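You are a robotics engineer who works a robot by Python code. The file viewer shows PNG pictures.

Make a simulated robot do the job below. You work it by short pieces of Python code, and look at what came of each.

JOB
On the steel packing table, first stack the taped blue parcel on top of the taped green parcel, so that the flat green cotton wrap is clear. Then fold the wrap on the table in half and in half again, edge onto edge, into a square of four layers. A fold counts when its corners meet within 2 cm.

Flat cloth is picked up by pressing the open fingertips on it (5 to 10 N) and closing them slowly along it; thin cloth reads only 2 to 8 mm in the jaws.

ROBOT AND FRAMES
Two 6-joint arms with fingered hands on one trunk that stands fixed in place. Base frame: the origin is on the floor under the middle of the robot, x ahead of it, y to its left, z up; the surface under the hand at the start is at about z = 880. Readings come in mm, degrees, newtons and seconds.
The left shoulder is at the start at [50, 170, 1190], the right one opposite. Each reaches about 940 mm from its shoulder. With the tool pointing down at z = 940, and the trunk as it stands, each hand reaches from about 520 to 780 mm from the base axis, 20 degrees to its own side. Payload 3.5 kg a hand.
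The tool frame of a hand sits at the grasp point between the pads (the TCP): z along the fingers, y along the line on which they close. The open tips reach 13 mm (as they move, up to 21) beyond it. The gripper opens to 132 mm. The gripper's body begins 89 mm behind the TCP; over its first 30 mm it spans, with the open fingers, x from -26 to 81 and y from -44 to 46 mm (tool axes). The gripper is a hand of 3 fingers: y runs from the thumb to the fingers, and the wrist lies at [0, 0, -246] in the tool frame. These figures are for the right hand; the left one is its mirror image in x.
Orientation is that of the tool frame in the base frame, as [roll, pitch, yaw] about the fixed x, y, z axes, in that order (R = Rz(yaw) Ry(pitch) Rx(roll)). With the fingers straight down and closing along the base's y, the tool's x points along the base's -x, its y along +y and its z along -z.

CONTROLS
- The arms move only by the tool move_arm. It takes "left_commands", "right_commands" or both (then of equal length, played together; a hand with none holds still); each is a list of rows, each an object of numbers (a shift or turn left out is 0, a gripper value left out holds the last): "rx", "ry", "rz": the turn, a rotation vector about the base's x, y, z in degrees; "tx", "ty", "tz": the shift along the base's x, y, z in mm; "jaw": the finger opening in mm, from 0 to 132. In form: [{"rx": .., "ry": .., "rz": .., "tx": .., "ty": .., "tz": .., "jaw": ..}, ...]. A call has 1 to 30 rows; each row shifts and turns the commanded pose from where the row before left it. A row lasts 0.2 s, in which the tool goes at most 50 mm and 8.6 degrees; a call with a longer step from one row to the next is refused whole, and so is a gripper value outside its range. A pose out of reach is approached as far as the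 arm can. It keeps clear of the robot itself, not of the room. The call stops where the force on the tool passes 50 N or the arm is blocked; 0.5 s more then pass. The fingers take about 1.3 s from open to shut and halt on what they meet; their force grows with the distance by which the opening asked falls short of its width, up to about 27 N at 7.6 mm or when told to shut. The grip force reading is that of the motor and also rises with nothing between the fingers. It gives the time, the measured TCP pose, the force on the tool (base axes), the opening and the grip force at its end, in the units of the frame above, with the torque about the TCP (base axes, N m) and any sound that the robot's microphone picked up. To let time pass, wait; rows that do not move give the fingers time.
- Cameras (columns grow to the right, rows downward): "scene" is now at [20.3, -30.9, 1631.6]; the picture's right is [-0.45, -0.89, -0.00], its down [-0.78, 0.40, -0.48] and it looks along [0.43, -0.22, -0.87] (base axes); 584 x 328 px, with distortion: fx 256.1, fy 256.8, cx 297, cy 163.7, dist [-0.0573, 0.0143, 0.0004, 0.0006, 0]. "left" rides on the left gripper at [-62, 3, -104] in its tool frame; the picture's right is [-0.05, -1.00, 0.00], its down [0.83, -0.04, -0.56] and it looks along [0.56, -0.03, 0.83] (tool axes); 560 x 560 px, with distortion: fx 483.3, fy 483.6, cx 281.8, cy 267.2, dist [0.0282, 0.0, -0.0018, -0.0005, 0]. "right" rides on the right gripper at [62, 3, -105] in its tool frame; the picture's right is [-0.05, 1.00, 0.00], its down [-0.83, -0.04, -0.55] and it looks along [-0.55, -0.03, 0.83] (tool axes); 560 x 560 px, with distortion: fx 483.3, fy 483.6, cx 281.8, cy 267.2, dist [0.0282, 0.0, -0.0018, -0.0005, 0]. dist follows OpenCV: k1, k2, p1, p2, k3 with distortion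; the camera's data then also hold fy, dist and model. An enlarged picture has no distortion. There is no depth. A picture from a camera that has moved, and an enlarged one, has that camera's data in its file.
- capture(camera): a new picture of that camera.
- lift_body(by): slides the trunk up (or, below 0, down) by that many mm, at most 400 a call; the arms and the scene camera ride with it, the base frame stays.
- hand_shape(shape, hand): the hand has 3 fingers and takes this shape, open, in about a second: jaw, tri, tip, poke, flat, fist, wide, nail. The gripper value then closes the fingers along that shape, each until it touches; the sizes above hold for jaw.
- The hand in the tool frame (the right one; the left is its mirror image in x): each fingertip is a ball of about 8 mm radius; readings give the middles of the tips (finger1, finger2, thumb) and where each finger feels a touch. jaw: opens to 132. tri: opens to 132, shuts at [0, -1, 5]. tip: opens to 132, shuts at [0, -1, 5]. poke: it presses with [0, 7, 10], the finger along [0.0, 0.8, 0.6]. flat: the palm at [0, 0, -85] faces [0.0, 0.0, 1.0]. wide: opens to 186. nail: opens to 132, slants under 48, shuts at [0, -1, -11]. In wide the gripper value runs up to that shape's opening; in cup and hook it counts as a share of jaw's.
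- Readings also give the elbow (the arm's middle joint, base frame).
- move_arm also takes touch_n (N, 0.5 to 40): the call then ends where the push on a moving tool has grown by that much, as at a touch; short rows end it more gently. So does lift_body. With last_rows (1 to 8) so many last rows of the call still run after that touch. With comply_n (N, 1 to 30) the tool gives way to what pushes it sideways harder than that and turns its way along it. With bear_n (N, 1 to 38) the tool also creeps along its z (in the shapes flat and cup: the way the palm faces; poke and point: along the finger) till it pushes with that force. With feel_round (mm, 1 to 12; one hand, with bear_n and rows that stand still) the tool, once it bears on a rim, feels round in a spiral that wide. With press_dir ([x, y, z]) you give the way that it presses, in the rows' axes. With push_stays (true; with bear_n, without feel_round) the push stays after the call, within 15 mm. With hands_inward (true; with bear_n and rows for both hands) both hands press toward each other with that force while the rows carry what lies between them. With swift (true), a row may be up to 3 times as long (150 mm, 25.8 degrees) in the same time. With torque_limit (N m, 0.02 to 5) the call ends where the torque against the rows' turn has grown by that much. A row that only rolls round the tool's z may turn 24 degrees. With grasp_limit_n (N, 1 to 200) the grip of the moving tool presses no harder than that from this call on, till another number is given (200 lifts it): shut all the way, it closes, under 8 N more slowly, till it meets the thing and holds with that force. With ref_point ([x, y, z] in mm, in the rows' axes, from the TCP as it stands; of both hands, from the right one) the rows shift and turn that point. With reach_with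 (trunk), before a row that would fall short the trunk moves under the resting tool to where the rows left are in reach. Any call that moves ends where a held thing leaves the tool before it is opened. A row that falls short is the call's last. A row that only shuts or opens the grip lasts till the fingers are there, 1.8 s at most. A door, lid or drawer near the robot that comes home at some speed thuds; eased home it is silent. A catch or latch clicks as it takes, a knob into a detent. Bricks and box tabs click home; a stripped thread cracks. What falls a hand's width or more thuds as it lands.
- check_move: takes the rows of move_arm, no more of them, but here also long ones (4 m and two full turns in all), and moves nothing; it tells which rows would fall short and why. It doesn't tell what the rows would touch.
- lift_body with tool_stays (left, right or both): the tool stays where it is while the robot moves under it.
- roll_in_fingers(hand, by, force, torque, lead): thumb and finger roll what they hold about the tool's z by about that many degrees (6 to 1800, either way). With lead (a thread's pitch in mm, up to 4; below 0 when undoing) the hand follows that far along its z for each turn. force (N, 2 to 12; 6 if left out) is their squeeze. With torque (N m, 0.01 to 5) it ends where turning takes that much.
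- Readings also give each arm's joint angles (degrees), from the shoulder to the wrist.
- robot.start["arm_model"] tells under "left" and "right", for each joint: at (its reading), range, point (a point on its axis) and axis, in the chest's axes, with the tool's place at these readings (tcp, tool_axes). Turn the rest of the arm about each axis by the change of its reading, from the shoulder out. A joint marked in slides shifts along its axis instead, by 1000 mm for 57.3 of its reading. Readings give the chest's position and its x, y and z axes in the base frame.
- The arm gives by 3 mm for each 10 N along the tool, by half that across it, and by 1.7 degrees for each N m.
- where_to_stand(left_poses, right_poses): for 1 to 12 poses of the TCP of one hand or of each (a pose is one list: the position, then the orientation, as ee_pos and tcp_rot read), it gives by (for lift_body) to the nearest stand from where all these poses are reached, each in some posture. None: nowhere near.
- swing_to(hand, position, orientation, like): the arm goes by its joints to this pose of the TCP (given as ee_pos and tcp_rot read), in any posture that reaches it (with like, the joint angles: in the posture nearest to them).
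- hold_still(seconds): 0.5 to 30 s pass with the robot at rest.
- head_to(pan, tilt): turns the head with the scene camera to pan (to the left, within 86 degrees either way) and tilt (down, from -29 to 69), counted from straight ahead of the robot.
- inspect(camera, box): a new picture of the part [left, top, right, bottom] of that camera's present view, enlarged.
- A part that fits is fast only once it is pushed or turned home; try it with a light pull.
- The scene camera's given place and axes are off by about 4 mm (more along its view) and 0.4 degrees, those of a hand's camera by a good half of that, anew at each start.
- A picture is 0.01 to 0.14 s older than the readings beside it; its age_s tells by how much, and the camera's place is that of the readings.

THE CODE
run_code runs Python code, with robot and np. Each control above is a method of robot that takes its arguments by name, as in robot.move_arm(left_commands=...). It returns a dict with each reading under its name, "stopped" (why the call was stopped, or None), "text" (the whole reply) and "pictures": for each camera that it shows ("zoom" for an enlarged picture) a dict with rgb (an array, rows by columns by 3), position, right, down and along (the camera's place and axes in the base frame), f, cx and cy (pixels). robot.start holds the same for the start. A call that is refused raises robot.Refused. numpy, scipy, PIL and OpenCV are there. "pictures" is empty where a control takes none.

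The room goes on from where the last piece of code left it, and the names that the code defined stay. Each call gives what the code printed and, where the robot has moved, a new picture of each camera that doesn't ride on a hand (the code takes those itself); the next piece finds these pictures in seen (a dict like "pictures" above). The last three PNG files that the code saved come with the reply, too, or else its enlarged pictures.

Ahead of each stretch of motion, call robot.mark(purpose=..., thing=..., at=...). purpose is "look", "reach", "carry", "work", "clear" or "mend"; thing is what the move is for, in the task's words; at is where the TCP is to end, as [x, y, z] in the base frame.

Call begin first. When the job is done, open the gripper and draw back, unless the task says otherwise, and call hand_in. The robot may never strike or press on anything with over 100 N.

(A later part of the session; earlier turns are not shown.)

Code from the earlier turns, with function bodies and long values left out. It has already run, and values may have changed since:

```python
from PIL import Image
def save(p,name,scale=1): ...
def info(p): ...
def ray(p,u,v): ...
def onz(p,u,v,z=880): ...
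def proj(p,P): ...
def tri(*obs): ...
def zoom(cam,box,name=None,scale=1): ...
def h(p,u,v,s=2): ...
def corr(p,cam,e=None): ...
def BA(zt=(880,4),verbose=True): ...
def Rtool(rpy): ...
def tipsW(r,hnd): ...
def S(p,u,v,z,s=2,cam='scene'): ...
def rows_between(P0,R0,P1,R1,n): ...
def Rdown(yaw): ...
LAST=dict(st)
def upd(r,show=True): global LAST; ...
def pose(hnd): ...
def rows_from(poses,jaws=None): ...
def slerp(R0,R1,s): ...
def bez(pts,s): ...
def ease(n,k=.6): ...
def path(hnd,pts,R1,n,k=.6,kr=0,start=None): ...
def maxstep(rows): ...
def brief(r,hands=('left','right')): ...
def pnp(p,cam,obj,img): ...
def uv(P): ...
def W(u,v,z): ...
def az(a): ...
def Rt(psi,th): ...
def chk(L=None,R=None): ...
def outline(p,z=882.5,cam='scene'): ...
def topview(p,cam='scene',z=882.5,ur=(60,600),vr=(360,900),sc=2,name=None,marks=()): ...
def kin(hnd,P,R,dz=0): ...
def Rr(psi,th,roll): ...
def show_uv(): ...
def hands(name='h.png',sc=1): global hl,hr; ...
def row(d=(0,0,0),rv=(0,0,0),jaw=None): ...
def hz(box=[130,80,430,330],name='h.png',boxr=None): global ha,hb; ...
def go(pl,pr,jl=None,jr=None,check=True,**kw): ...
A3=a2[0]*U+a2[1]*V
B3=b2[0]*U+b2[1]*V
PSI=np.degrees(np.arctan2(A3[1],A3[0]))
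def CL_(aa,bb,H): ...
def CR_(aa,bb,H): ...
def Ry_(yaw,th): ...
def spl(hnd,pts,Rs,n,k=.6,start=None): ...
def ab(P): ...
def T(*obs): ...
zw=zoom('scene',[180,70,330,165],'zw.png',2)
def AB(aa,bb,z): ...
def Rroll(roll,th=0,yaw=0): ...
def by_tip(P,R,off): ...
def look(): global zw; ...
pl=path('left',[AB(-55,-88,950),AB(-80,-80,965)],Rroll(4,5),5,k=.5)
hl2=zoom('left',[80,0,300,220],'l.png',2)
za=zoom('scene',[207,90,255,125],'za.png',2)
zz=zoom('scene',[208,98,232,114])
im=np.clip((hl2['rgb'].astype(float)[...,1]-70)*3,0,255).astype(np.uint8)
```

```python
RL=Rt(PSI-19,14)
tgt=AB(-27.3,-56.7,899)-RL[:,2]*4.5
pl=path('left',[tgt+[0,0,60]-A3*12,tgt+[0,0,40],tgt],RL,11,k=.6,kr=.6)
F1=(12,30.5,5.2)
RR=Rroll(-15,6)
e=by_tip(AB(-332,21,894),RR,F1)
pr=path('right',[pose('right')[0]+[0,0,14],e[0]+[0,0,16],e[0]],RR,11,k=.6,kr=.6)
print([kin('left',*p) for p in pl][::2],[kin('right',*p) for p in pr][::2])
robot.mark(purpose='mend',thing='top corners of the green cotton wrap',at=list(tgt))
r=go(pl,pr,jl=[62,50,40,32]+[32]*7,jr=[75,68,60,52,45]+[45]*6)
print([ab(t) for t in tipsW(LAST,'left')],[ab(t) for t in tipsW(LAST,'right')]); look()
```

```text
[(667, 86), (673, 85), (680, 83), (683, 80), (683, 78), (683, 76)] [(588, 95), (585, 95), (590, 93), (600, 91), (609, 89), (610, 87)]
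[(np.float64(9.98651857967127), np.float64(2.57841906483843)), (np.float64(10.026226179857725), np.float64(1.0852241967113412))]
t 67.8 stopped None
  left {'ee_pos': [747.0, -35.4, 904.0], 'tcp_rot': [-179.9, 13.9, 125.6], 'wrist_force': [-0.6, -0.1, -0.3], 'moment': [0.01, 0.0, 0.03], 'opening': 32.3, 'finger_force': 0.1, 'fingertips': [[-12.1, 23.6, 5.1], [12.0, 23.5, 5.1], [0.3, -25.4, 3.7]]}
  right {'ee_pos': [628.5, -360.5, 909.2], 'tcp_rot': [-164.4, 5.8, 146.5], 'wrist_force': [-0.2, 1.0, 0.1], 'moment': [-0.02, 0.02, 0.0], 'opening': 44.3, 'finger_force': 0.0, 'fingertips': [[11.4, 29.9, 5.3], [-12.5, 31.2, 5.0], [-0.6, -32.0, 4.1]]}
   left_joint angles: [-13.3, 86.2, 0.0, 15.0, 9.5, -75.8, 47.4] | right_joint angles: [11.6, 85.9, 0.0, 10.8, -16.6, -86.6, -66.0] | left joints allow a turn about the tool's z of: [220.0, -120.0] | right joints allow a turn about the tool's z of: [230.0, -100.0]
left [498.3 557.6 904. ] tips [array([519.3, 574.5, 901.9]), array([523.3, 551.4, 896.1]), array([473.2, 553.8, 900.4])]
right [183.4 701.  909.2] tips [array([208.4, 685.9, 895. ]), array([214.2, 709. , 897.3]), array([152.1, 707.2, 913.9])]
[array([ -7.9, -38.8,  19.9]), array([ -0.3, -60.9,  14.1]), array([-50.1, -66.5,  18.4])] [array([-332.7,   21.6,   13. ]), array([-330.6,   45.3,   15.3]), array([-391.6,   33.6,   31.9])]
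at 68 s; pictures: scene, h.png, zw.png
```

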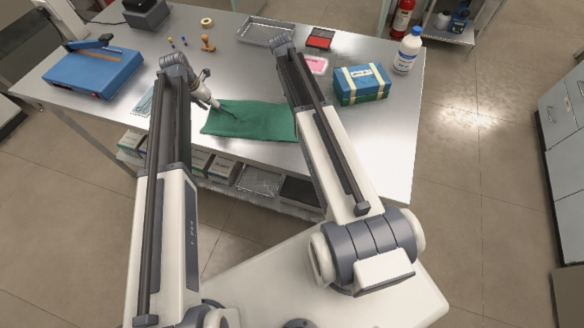

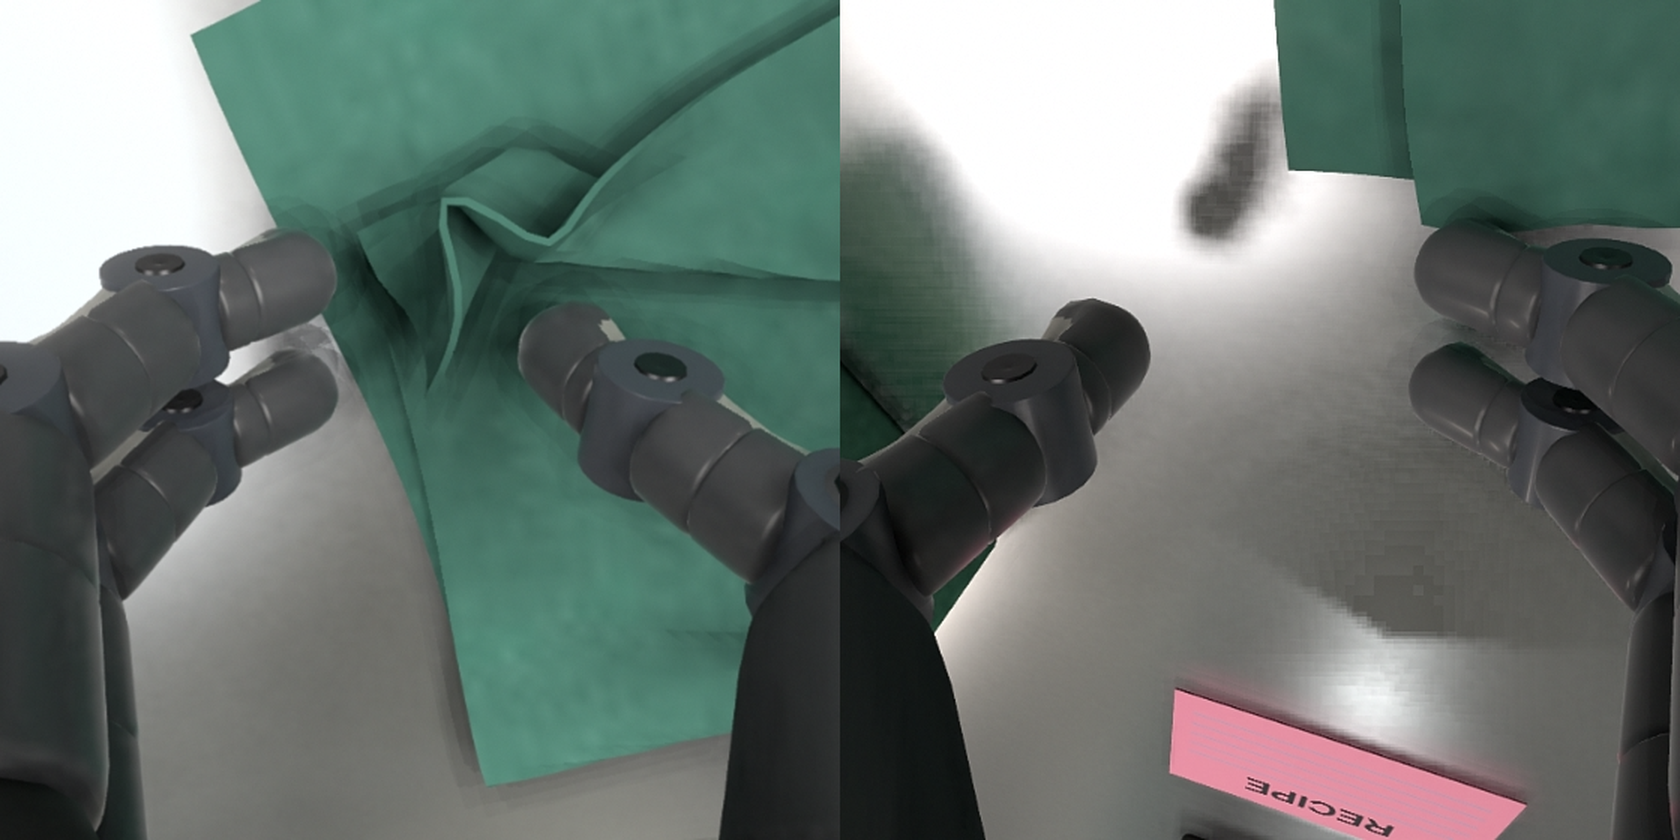

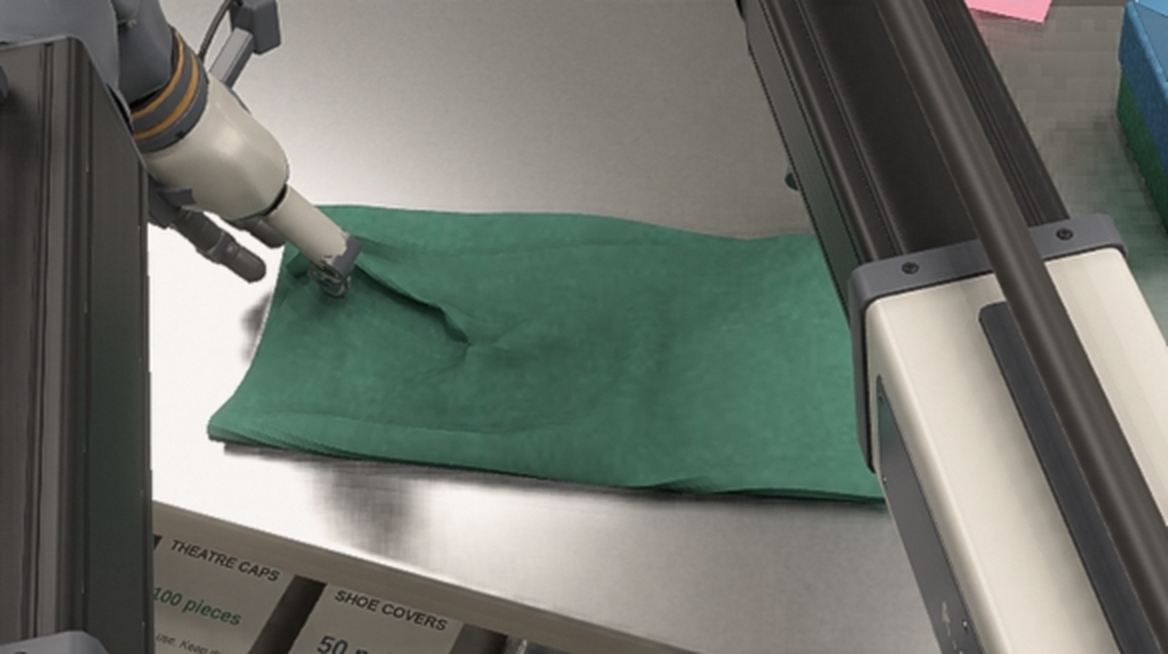

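```python
print('corner',T(('left',hl2,298,632,2),('left',hl,430,387,1.5)),'apex',T(('left',hl2,358,160,2),('left',hl,445,203,1.5)))
print('R top',ab(S(hr,1421-840,225,882.5,s=1.5,cam='right')),'C',ab(S(hr,1288-840,169,882.5,s=1.5,cam='right')),'D',ab(S(hl,192,35,882.5,s=1.5,cam='left')))
robot.mark(purpose='mend',thing='top corners of the green cotton wrap',at=list(tgt))
r=brief(robot.move_arm(left_commands=[row((0,0,-1),jaw=20),row(jaw=8),row(jaw=0)],grasp_limit_n=12),['left'])
r=brief(robot.move_arm(right_commands=[row((0,0,-3)-B3*1.0),{},{},{}],bear_n=3,press_dir=[0,0,-1]),['right'])
print([ab(t) for t in tipsW(LAST,'left')],[ab(t) for t in tipsW(LAST,'right')]); hz(box=[150,80,430,360],boxr=[260,30,540,310])
```

```text
corner (array([-25.4, -65.9,  21.2]), [1.8, 1.8]) apex (array([-36.3, -35.3,  36.9]), [1.3, 1.3])
R top [-340.5   20.3    0.5] C [-364.    11.7    0.5] D [-3.1  1.1  0.5]
t 69.8 stopped None
  left {'ee_pos': [747.1, -35.4, 904.0], 'tcp_rot': [-179.9, 13.9, 125.7], 'wrist_force': [0.2, 0.5, 0.9], 'moment': [0.02, -0.01, 0.0], 'opening': 0.0, 'finger_force': 6.4, 'fingertips': [[-11.6, 5.4, 7.5], [12.1, 5.2, 6.8], [0.1, -6.8, 5.1]]}
   left_mean force: [-0.12, -0.08, -0.15] | left_joint angles: [-13.3, 86.2, 0.0, 15.0, 9.5, -75.8, 47.5] | right_mean force: [-0.34, -0.24, -0.24] | right_joint angles: [11.6, 85.9, 0.0, 10.8, -16.6, -86.6, -66.0] | left joints allow a turn about the tool's z of: [220.0, -120.0]
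t 71.1 stopped None
  right {'ee_pos': [628.3, -360.4, 904.3], 'tcp_rot': [-164.7, 5.8, 146.4], 'wrist_force': [0.4, -0.1, 4.9], 'moment': [0.09, -0.02, 0.0], 'opening': 44.5, 'finger_force': 0.0, 'fingertips': [[11.8, 28.5, 5.3], [-12.5, 31.2, 5.0], [-0.6, -32.0, 4.1]]}
   left_mean force: [-0.04, 0.16, -0.16] | left_joint angles: [-13.3, 86.2, 0.0, 15.0, 9.5, -75.8, 47.5] | right_mean force: [0.23, 0.03, 1.61] | right_joint angles: [11.5, 85.4, 0.0, 10.8, -16.5, -86.1, -65.9] | right joints allow a turn about the tool's z of: [230.0, -100.0]
[array([-26.4, -45. ,  17.7]), array([-23.9, -70.1,  14.7]), array([-30.1, -58.9,  16.6])] [array([-334. ,   21. ,    8.5]), array([-330.6,   45.1,   10.6]), array([-391.7,   33.4,   26.8])]
at 71 s; pictures: scene, h.png
```

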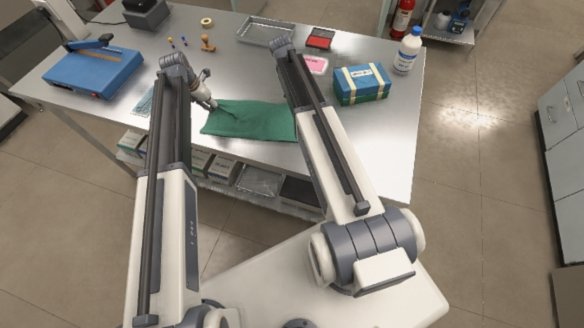

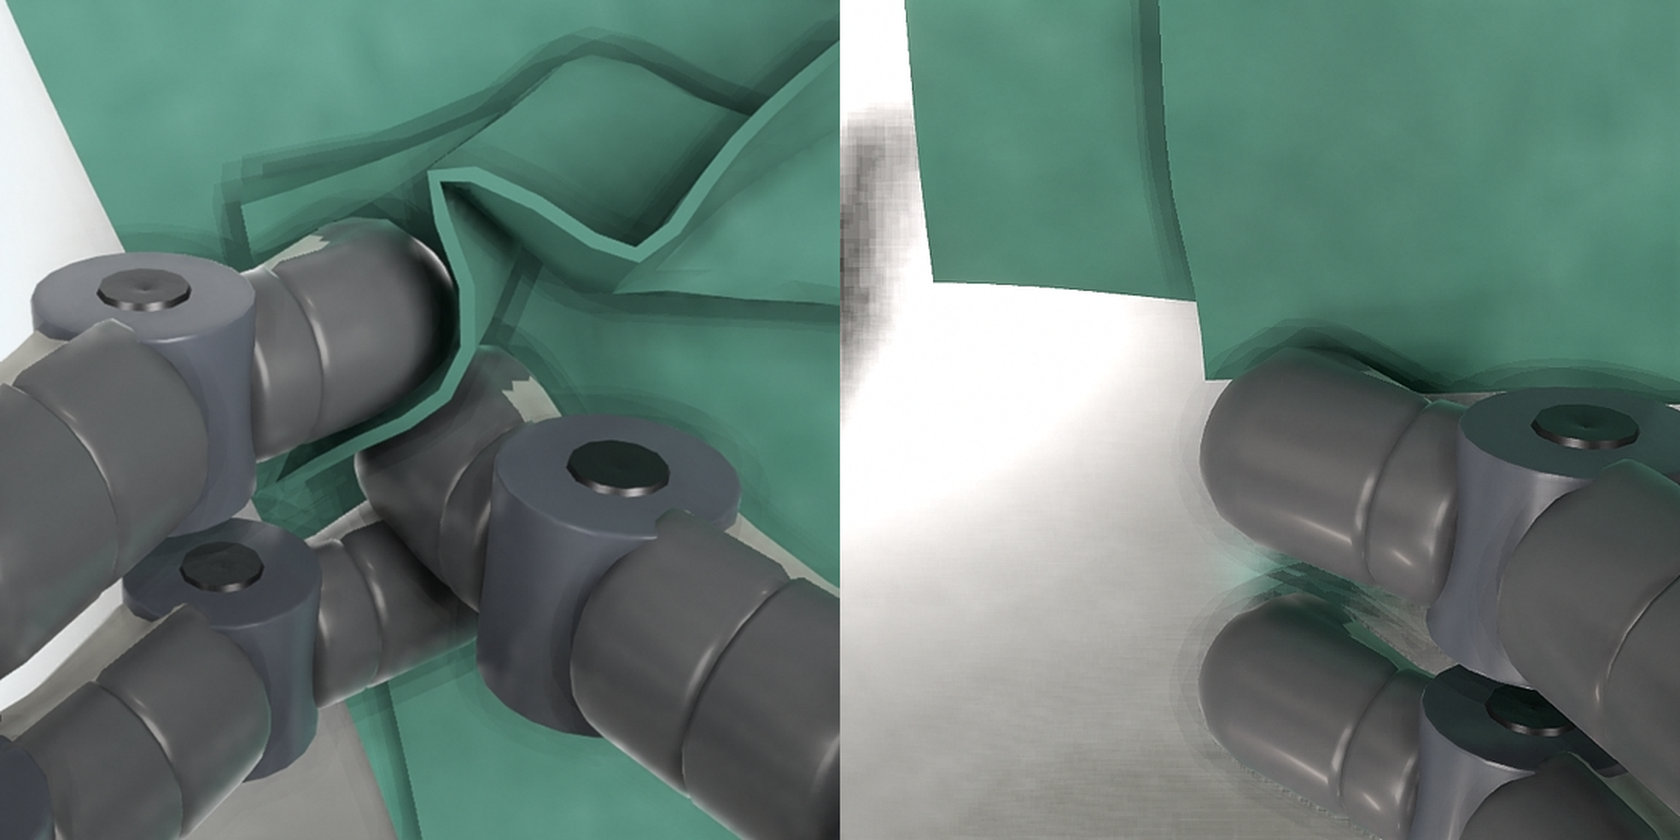

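```python
RL=Rroll(7,21,-35)
tg=AB(-14,-6,897)-RL[:,2]*5.5
pl=path('left',[pose('left')[0]+[0,0,12],tg+[0,0,10],tg],RL,10,k=.6,kr=.4)
P0,R0=pose('right')
pr=path('right',[P0+[0,0,7],P0+[0,0,7]-B3*7+A3*2,P0+[0,0,2.5]-B3*7+A3*2],R0,10)
print([kin('left',*p) for p in pl][::2])
robot.mark(purpose='mend',thing='top corners of the green cotton wrap',at=list(tg))
r=go(pl,pr)
print([ab(t) for t in tipsW(LAST,'left')],[ab(t) for t in tipsW(LAST,'right')]); look()
```

```text
[(683, 76), (678, 74), (681, 72), (690, 69), (693, 65), (688, 63)]
[(np.float64(9.871338045566365), np.float64(2.7786037072875476)), (np.float64(1.580815006240728), np.float64(0.0))]
t 73.5 stopped None
  left {'ee_pos': [794.4, -55.2, 903.5], 'tcp_rot': [161.9, 12.7, 106.4], 'wrist_force': [1.5, 0.5, -0.1], 'moment': [0.0, -0.01, -0.01], 'opening': 0.0, 'finger_force': 12.0, 'fingertips': [[-11.8, 3.8, 7.2], [12.7, -2.0, 4.3], [0.0, -4.2, 5.5]]}
  right {'ee_pos': [623.1, -352.6, 905.3], 'tcp_rot': [-164.4, 5.9, 146.4], 'wrist_force': [0.9, 0.0, 0.4], 'moment': [0.02, -0.01, 0.02], 'opening': 44.9, 'finger_force': 0.0, 'fingertips': [[11.5, 29.4, 5.2], [-12.5, 31.2, 5.0], [-0.6, -32.0, 4.1]]}
   left_joint angles: [-16.8, 85.2, 0.0, 15.3, 0.3, -63.2, 35.1] | right_joint angles: [11.0, 85.5, 0.0, 10.4, -16.6, -86.4, -65.4] | left joints allow a turn about the tool's z of: [200.0, -130.0] | right joints allow a turn about the tool's z of: [230.0, -100.0]
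left [517.4 605.3 903.5] tips [array([516.3, 619.3, 900.6]), array([522.5, 595.1, 896.1]), array([514.7, 605.4, 897.1])]
right [185.2 691.6 905.3] tips [array([209.8, 676.5, 891.3]), array([216. , 699.7, 893.4]), array([153.9, 697.7, 910. ])]
[array([-18. ,   5. ,  18.6]), array([ -8.1, -17.9,  14.1]), array([-17.4,  -8.9,  15.1])] [array([-329.8,   12.6,    9.3]), array([-327.3,   36.4,   11.4]), array([-388.3,   24.6,   28. ])]
at 73 s; pictures: scene, h.png, zw.png
```

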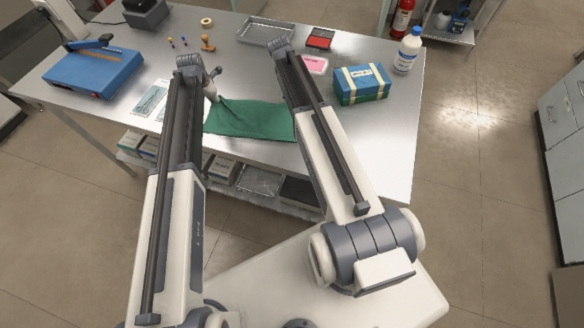

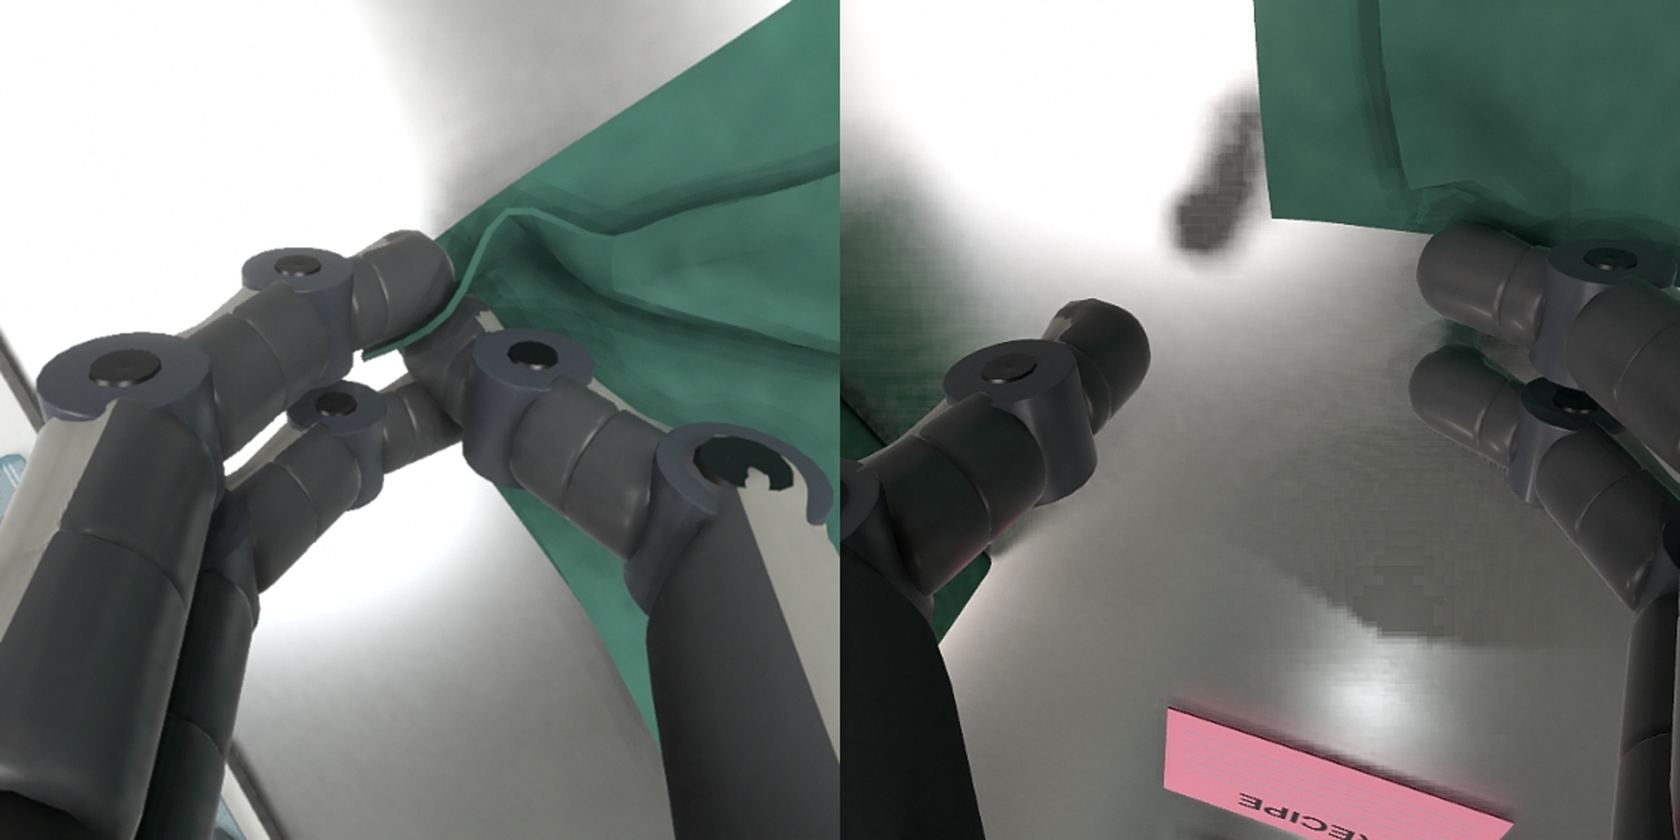

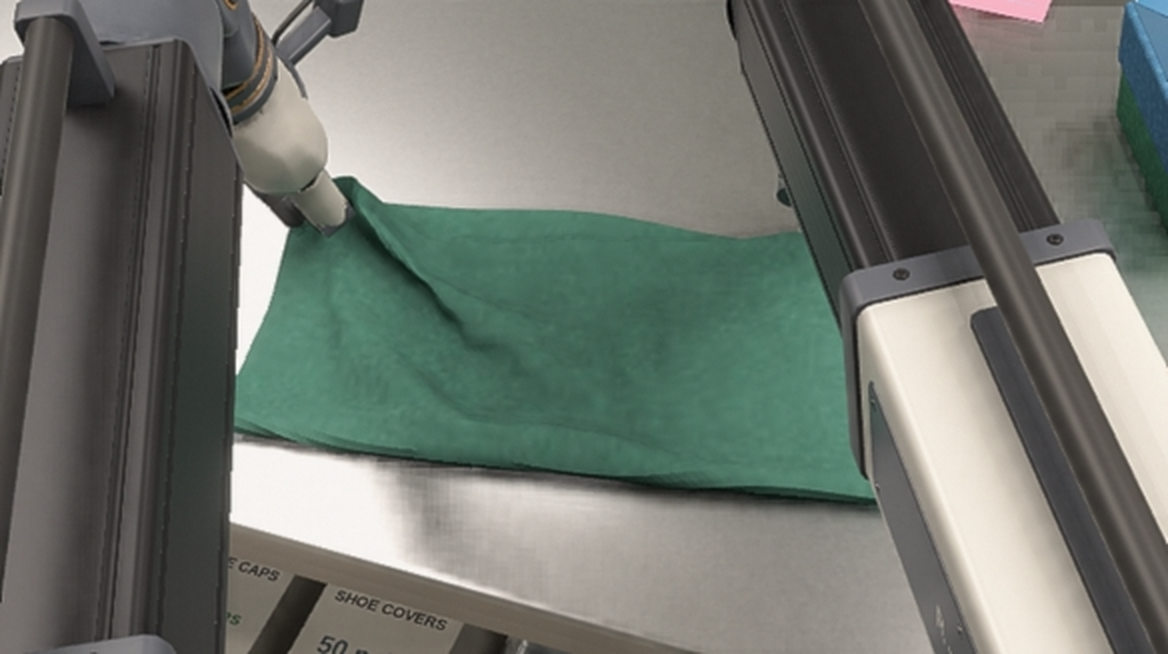

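```python
hr2=zoom('right',[270,40,520,260],'r.png',2)
print('R top',ab(S(hr,1410-840,190,885,s=1.5,cam='right')),'C',ab(S(hr,1272-840,218,882.5,s=1.5,cam='right')),'side',ab(S(hr,1378-840,0,884,s=1.5,cam='right')))
_=topview(zw,ur=(100,580),vr=(400,720),sc=2.4,z=885,name='top.png')
```

```text
R top [-341.1    4.3    3. ] C [-365.3   12.2    0.5] side [-348.   -22.6    2. ]
at 73 s; pictures: r.png, top.png
```

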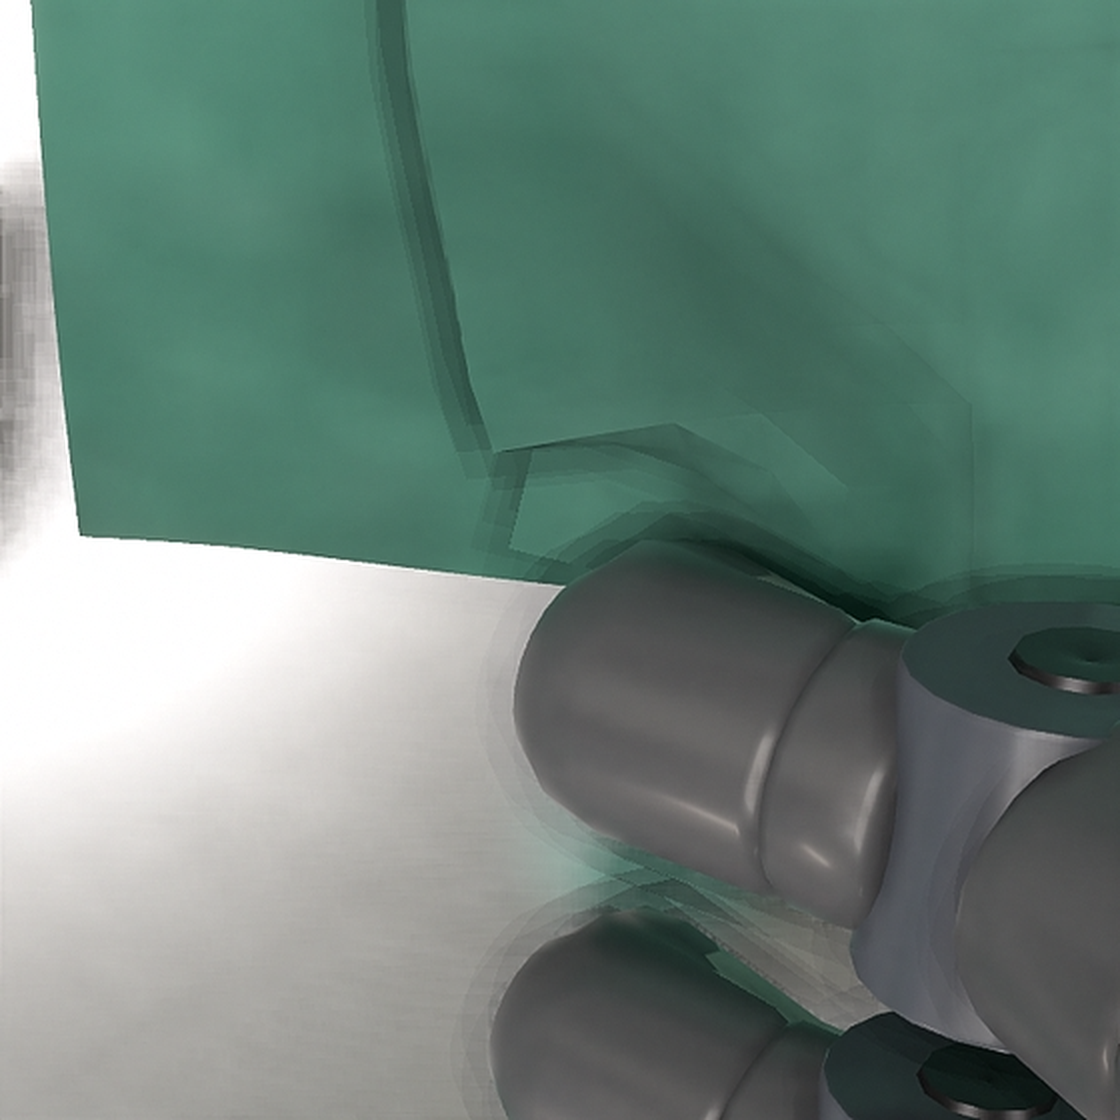

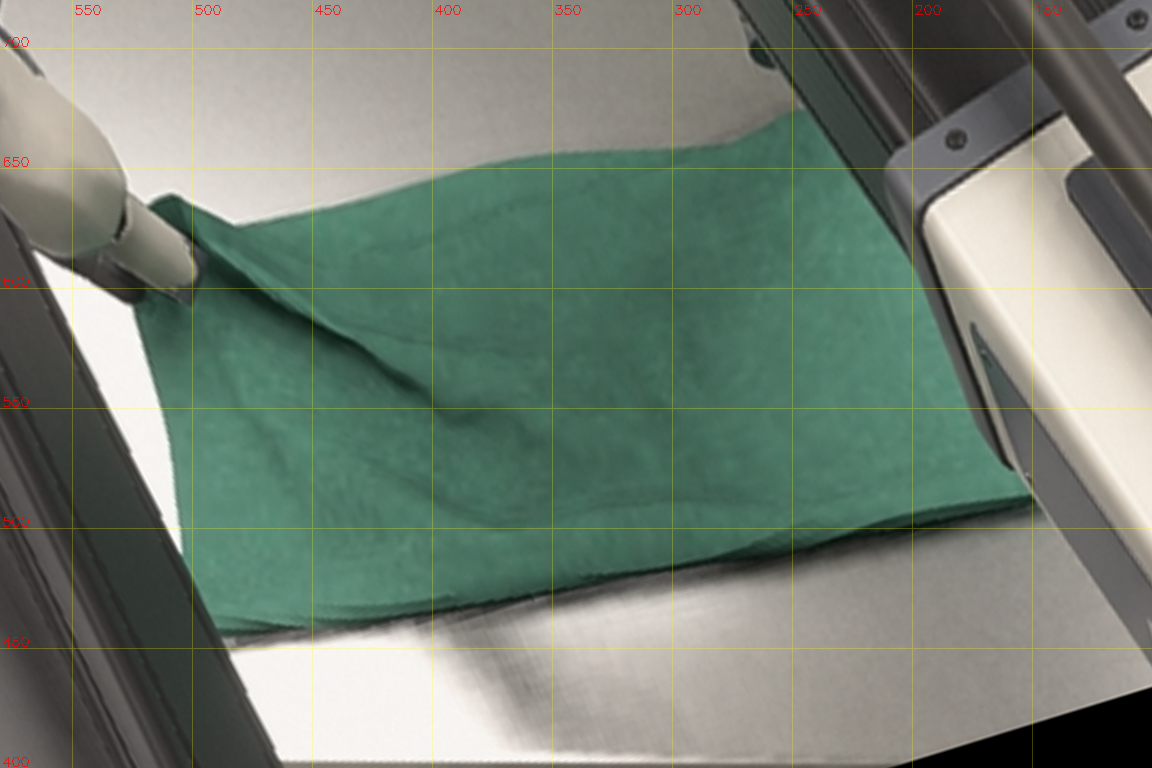

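```python
for z in (883.5,886): print(z,[ab(S(hr2,*p,z,cam='right')) for p in [(510,548),(565,562),(530,452),(495,453)]])
print('bottom edge',[ab(S(hr2,*p,882.5,cam='right')) for p in [(80,535),(560,585)]])
p=corr(hr2,'right'); t=tipsW(LAST,'right')[0]
print(proj(p,t)*2,proj(p,t-[0,0,8])*2)
```

```text
883.5 [array([-339.9,   10.5,    1.5]), array([-336.8,   11.1,    1.5]), array([-339.3,    4.8,    1.5]), array([-341.2,    5. ,    1.5])]
886 [array([-339.7,    9.3,    4. ]), array([-336.7,    9.8,    4. ]), array([-339.1,    3.7,    4. ]), array([-341. ,    3.9,    4. ])]
bottom edge [array([-365.3,   12.2,    0.5]), array([-337. ,   13. ,    0.5])]
[681.9 663.9] [689.7 594.4]
at 73 s; pictures: none, as the robot has not moved
```

```python
P0,R0=pose('right')
d=-B3*8+A3*4
pr=path('right',[P0+[0,0,22],P0+[0,0,22]+d*1.3,P0+[0,0,5]+d],R0,7,k=.3)
PL,RL=pose('left')
pl=path('left',[PL+[0,0,-3]+A3*2],RL,7)
robot.mark(purpose='mend',thing='top corners of the green cotton wrap',at=list(P0-A3*20))
r=go(pl,pr)
r=brief(robot.move_arm(left_commands=[{}]*5,right_commands=[{}]*5,bear_n=3,press_dir=[0,0,-1]))
print([ab(t) for t in tipsW(LAST,'left')],[ab(t) for t in tipsW(LAST,'right')]); hz(box=[180,80,460,360],boxr=[260,30,540,310])
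```

```text
[(np.float64(0.6664488363393659), np.float64(0.0)), (np.float64(6.820911730432865), np.float64(0.0))]
t 75.3 stopped None
  left {'ee_pos': [794.3, -54.7, 899.2], 'tcp_rot': [161.9, 12.7, 106.4], 'wrist_force': [0.2, 0.0, 0.5], 'moment': [-0.02, 0.03, -0.02], 'opening': 0.0, 'finger_force': 11.7, 'fingertips': [[-11.8, 3.8, 7.2], [12.7, -2.0, 4.3], [0.0, -4.2, 5.5]]}
  right {'ee_pos': [618.1, -346.0, 910.7], 'tcp_rot': [-164.4, 5.9, 146.4], 'wrist_force': [-0.3, -0.7, -0.4], 'moment': [-0.03, 0.0, 0.03], 'opening': 44.9, 'finger_force': 0.1, 'fingertips': [[11.5, 29.4, 5.2], [-12.5, 31.2, 5.0], [-0.6, -32.0, 4.1]]}
   left_joint angles: [-16.7, 84.9, 0.0, 15.3, 0.4, -62.8, 35.0] | right_joint angles: [10.4, 86.0, 0.0, 10.0, -16.6, -87.0, -64.9] | left joints allow a turn about the tool's z of: [200.0, -130.0] | right joints allow a turn about the tool's z of: [230.0, -100.0]
left [517.7 604.9 899.2] tips [array([516.6, 618.9, 896.3]), array([522.7, 594.7, 891.8]), array([515. , 605. , 892.8])]
right [186.4 683.4 910.7] tips [array([211. , 668.4, 896.7]), array([217.2, 691.5, 898.8]), array([155.1, 689.5, 915.4])]
t 76.5 stopped None
  left {'ee_pos': [794.6, -54.6, 899.7], 'tcp_rot': [161.8, 12.7, 106.4], 'wrist_force': [-0.6, 0.1, 3.2], 'moment': [-0.01, 0.0, -0.01], 'opening': 0.0, 'finger_force': 11.8, 'fingertips': [[-11.8, 3.8, 7.2], [11.8, -3.4, 2.9], [0.0, -4.2, 5.5]]}
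  right {'ee_pos': [620.1, -346.2, 904.9], 'tcp_rot': [-164.4, 5.9, 146.4], 'wrist_force': [0.0, 0.1, 0.3], 'moment': [0.0, 0.03, 0.01], 'opening': 44.9, 'finger_force': 0.0, 'fingertips': [[11.5, 29.4, 5.2], [-12.5, 31.2, 5.0], [-0.6, -32.0, 4.1]]}
   left_mean force: [-0.06, -0.29, 2.55] | left_joint angles: [-16.6, 84.8, 0.0, 15.3, 0.4, -62.7, 35.0] | right_mean force: [-0.02, 0.18, -0.13] | right_joint angles: [10.4, 85.4, 0.0, 10.1, -16.6, -86.5, -64.7] | left joints allow a turn about the tool's z of: [200.0, -130.0] | right joints allow a turn about the tool's z of: [230.0, -100.0]
[array([-17.4,   4.8,  14.8]), array([ -9.3, -18.7,  11.4]), array([-16.7,  -9.1,  11.3])] [array([-326.3,    6.4,    8.9]), array([-323.8,   30.3,   11. ]), array([-384.8,   18.4,   27.6])]
at 77 s; pictures: scene, h.png
```

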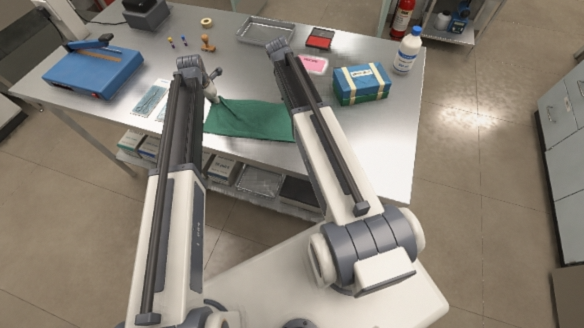

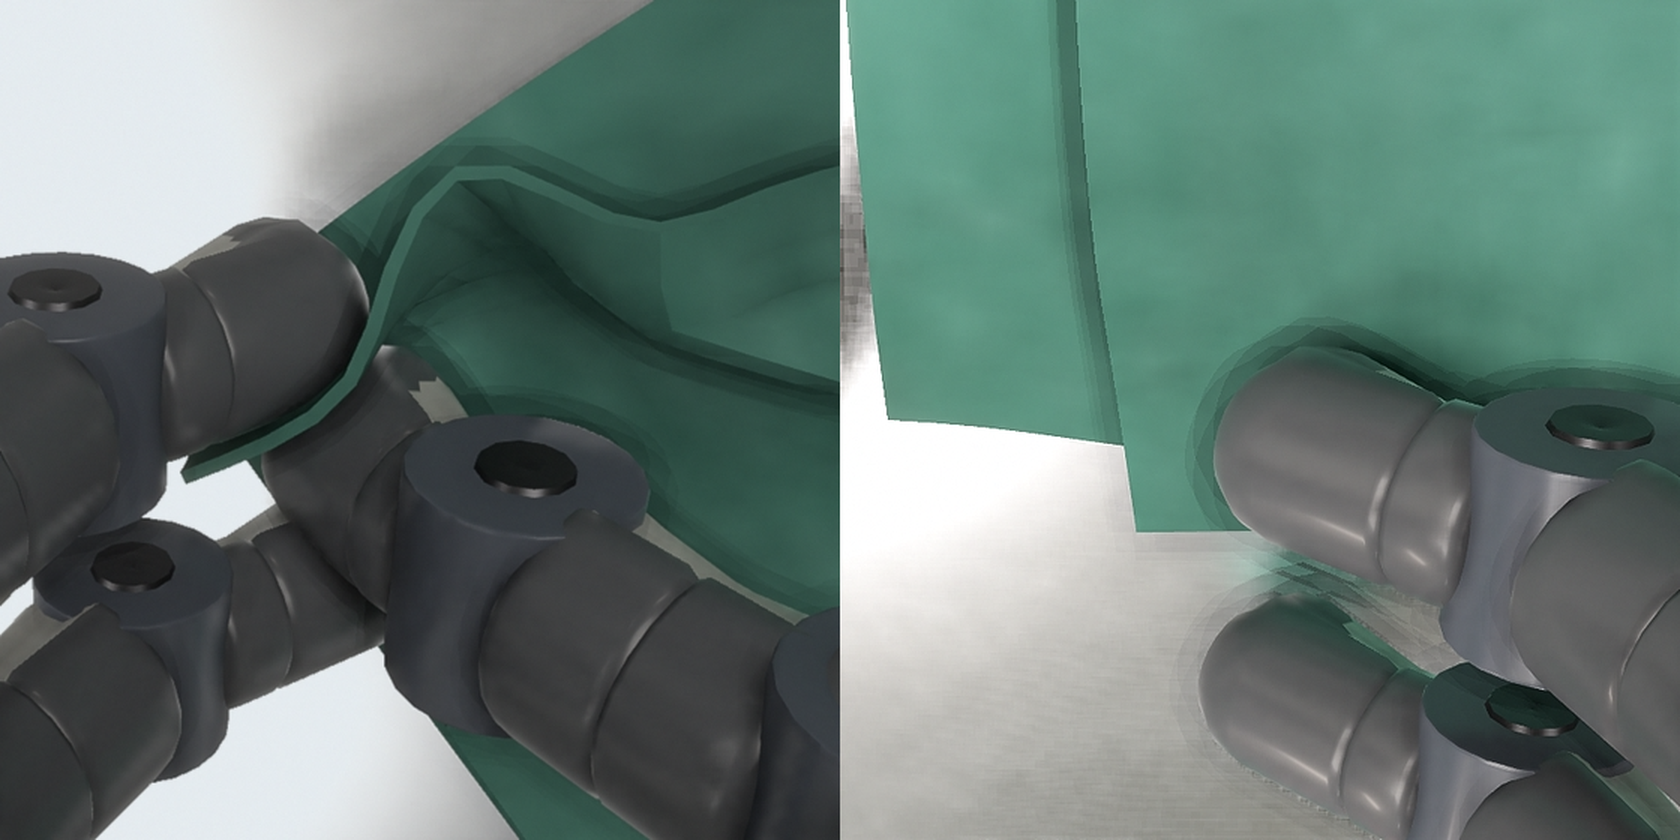

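```python
d=(-A3*22-B3*3)/8
robot.mark(purpose='mend',thing='top corners of the green cotton wrap',at=list(pose('right')[0]+d*8))
r=brief(robot.move_arm(right_commands=[{},{},{}]+[row(d)]*8,bear_n=3,press_dir=[0,0,-1]))
print([ab(t) for t in tipsW(LAST,'left')],[ab(t) for t in tipsW(LAST,'right')]); look()
```

```text
t 79.2 stopped None
  left {'ee_pos': [794.5, -54.8, 899.7], 'tcp_rot': [161.9, 12.7, 106.4], 'wrist_force': [-1.0, -0.6, 4.1], 'moment': [-0.05, 0.06, 0.0], 'opening': 0.0, 'finger_force': 11.4, 'fingertips': [[-11.8, 3.8, 7.2], [11.8, -3.4, 2.9], [0.0, -4.2, 5.5]]}
  right {'ee_pos': [603.5, -362.2, 904.9], 'tcp_rot': [-164.6, 5.8, 146.3], 'wrist_force': [-0.2, -0.1, 1.9], 'moment': [0.04, -0.03, -0.01], 'opening': 44.2, 'finger_force': 0.1, 'fingertips': [[11.5, 29.4, 5.2], [-12.5, 31.2, 5.0], [-0.6, -32.0, 4.1]]}
   left_joint angles: [-16.6, 84.8, 0.0, 15.3, 0.4, -62.7, 35.0] | right_joint angles: [12.3, 85.3, 0.0, 9.4, -16.5, -85.8, -66.5] | right joints allow a turn about the tool's z of: [230.0, -100.0]
[array([-17.6,   4.8,  14.8]), array([ -9.5, -18.6,  11.4]), array([-17. ,  -9.1,  11.3])] [array([-348.9,    2.2,    9. ]), array([-346.4,   26. ,   11.1]), array([-407.5,   14.1,   27.5])]
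at 79 s; pictures: scene, h.png, zw.png
```

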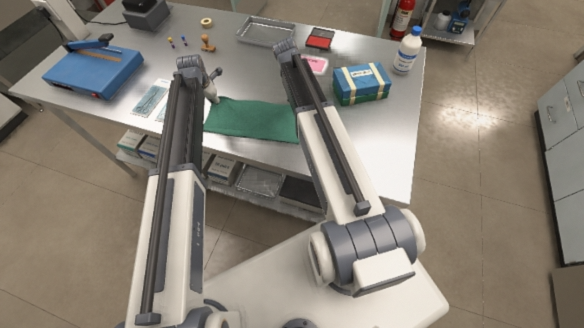

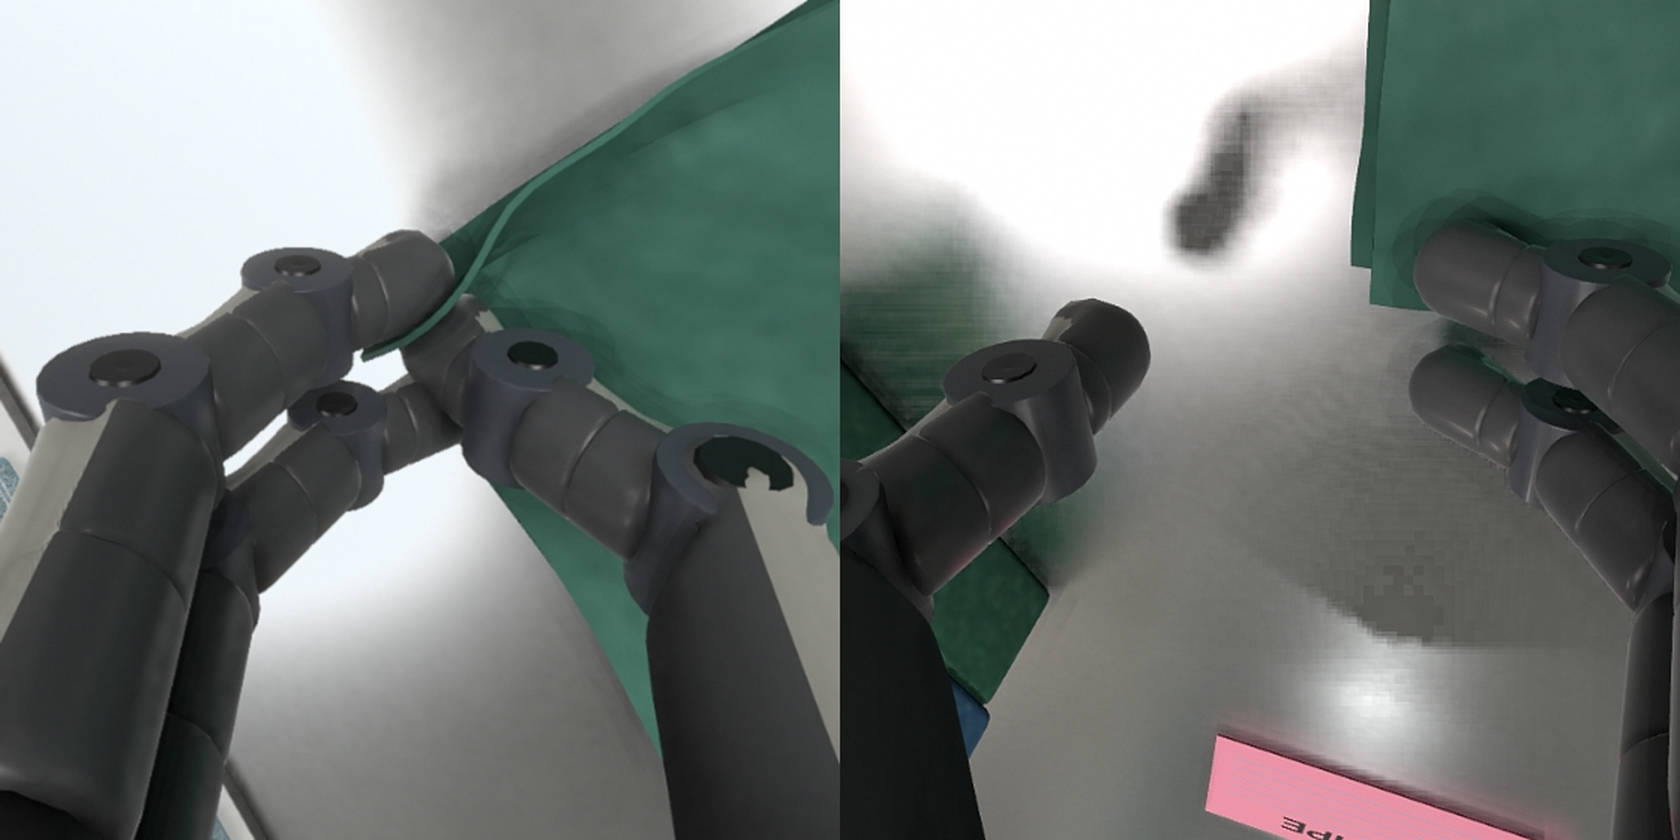

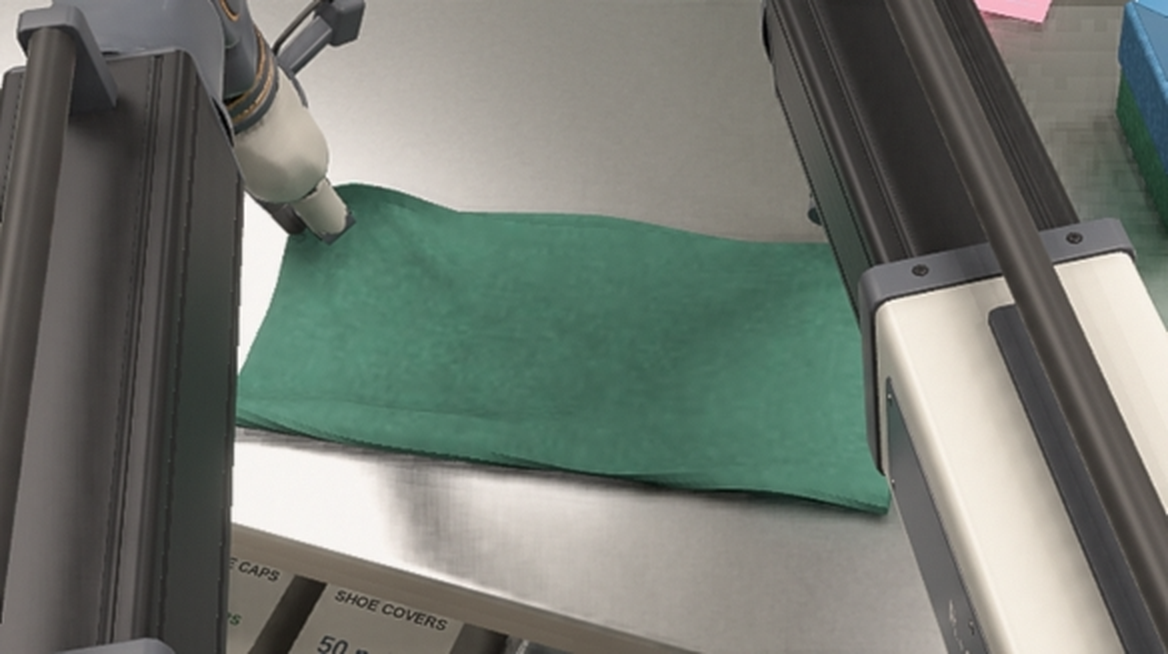

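```python
print('R top',ab(S(hr,1370-840,304,883,s=1.5,cam='right')),'C',ab(S(hr,1351-840,265,882.5,s=1.5,cam='right')))
print('crease',[ab(S(zw,*p,885)) for p in [(240,423),(330,442),(450,461),(560,473),(700,489),(800,498),(886,514)]])
print('far edge',[ab(S(hl,*p,882.5,s=1.5,cam='left')) for p in [(443,245),(520,188),(800,3)]],'side',[ab(S(hl,*p,882.5,s=1.5,cam='left')) for p in [(492,484),(580,600),(657,740)]])
for z in (895,905,915): print(ab(S(hl,362,356,z,s=1.5,cam='left')),ab(S(hl,525,192,z,s=1.5,cam='left')))
_=topview(zw,ur=(100,580),vr=(400,720),sc=2.4,z=885,name='top.png')
za=zoom('scene',[196,84,250,135],'za.png',2)
```

```text
R top [-363.9   16.6    1. ] C [-367.8    9.1    0.5]
crease [array([ -21.3, -156.2,    3. ]), array([ -72.6, -161.6,    3. ]), array([-138.7, -164.8,    3. ]), array([-197.6, -164.3,    3. ]), array([-272. , -164.1,    3. ]), array([-324.2, -162.5,    3. ]), array([-369.6, -166.2,    3. ])]
far edge [array([-22.8,   6.4,   0.5]), array([-39.3,   8. ,   0.5]), array([-85. ,   9.7,   0.5])] side [array([ -8.2, -37.9,   0.5]), array([-12.3, -66.9,   0.5]), array([ -11.8, -101.4,    0.5])]
[-4.1 -3.2 13. ] [-41.9   6.6  13. ]
[-9.2 -2.7 23. ] [-43.6   6.3  23. ]
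[-14.2  -2.2  33. ] [-45.4   5.9  33. ]
at 79 s; pictures: top.png, za.png
```

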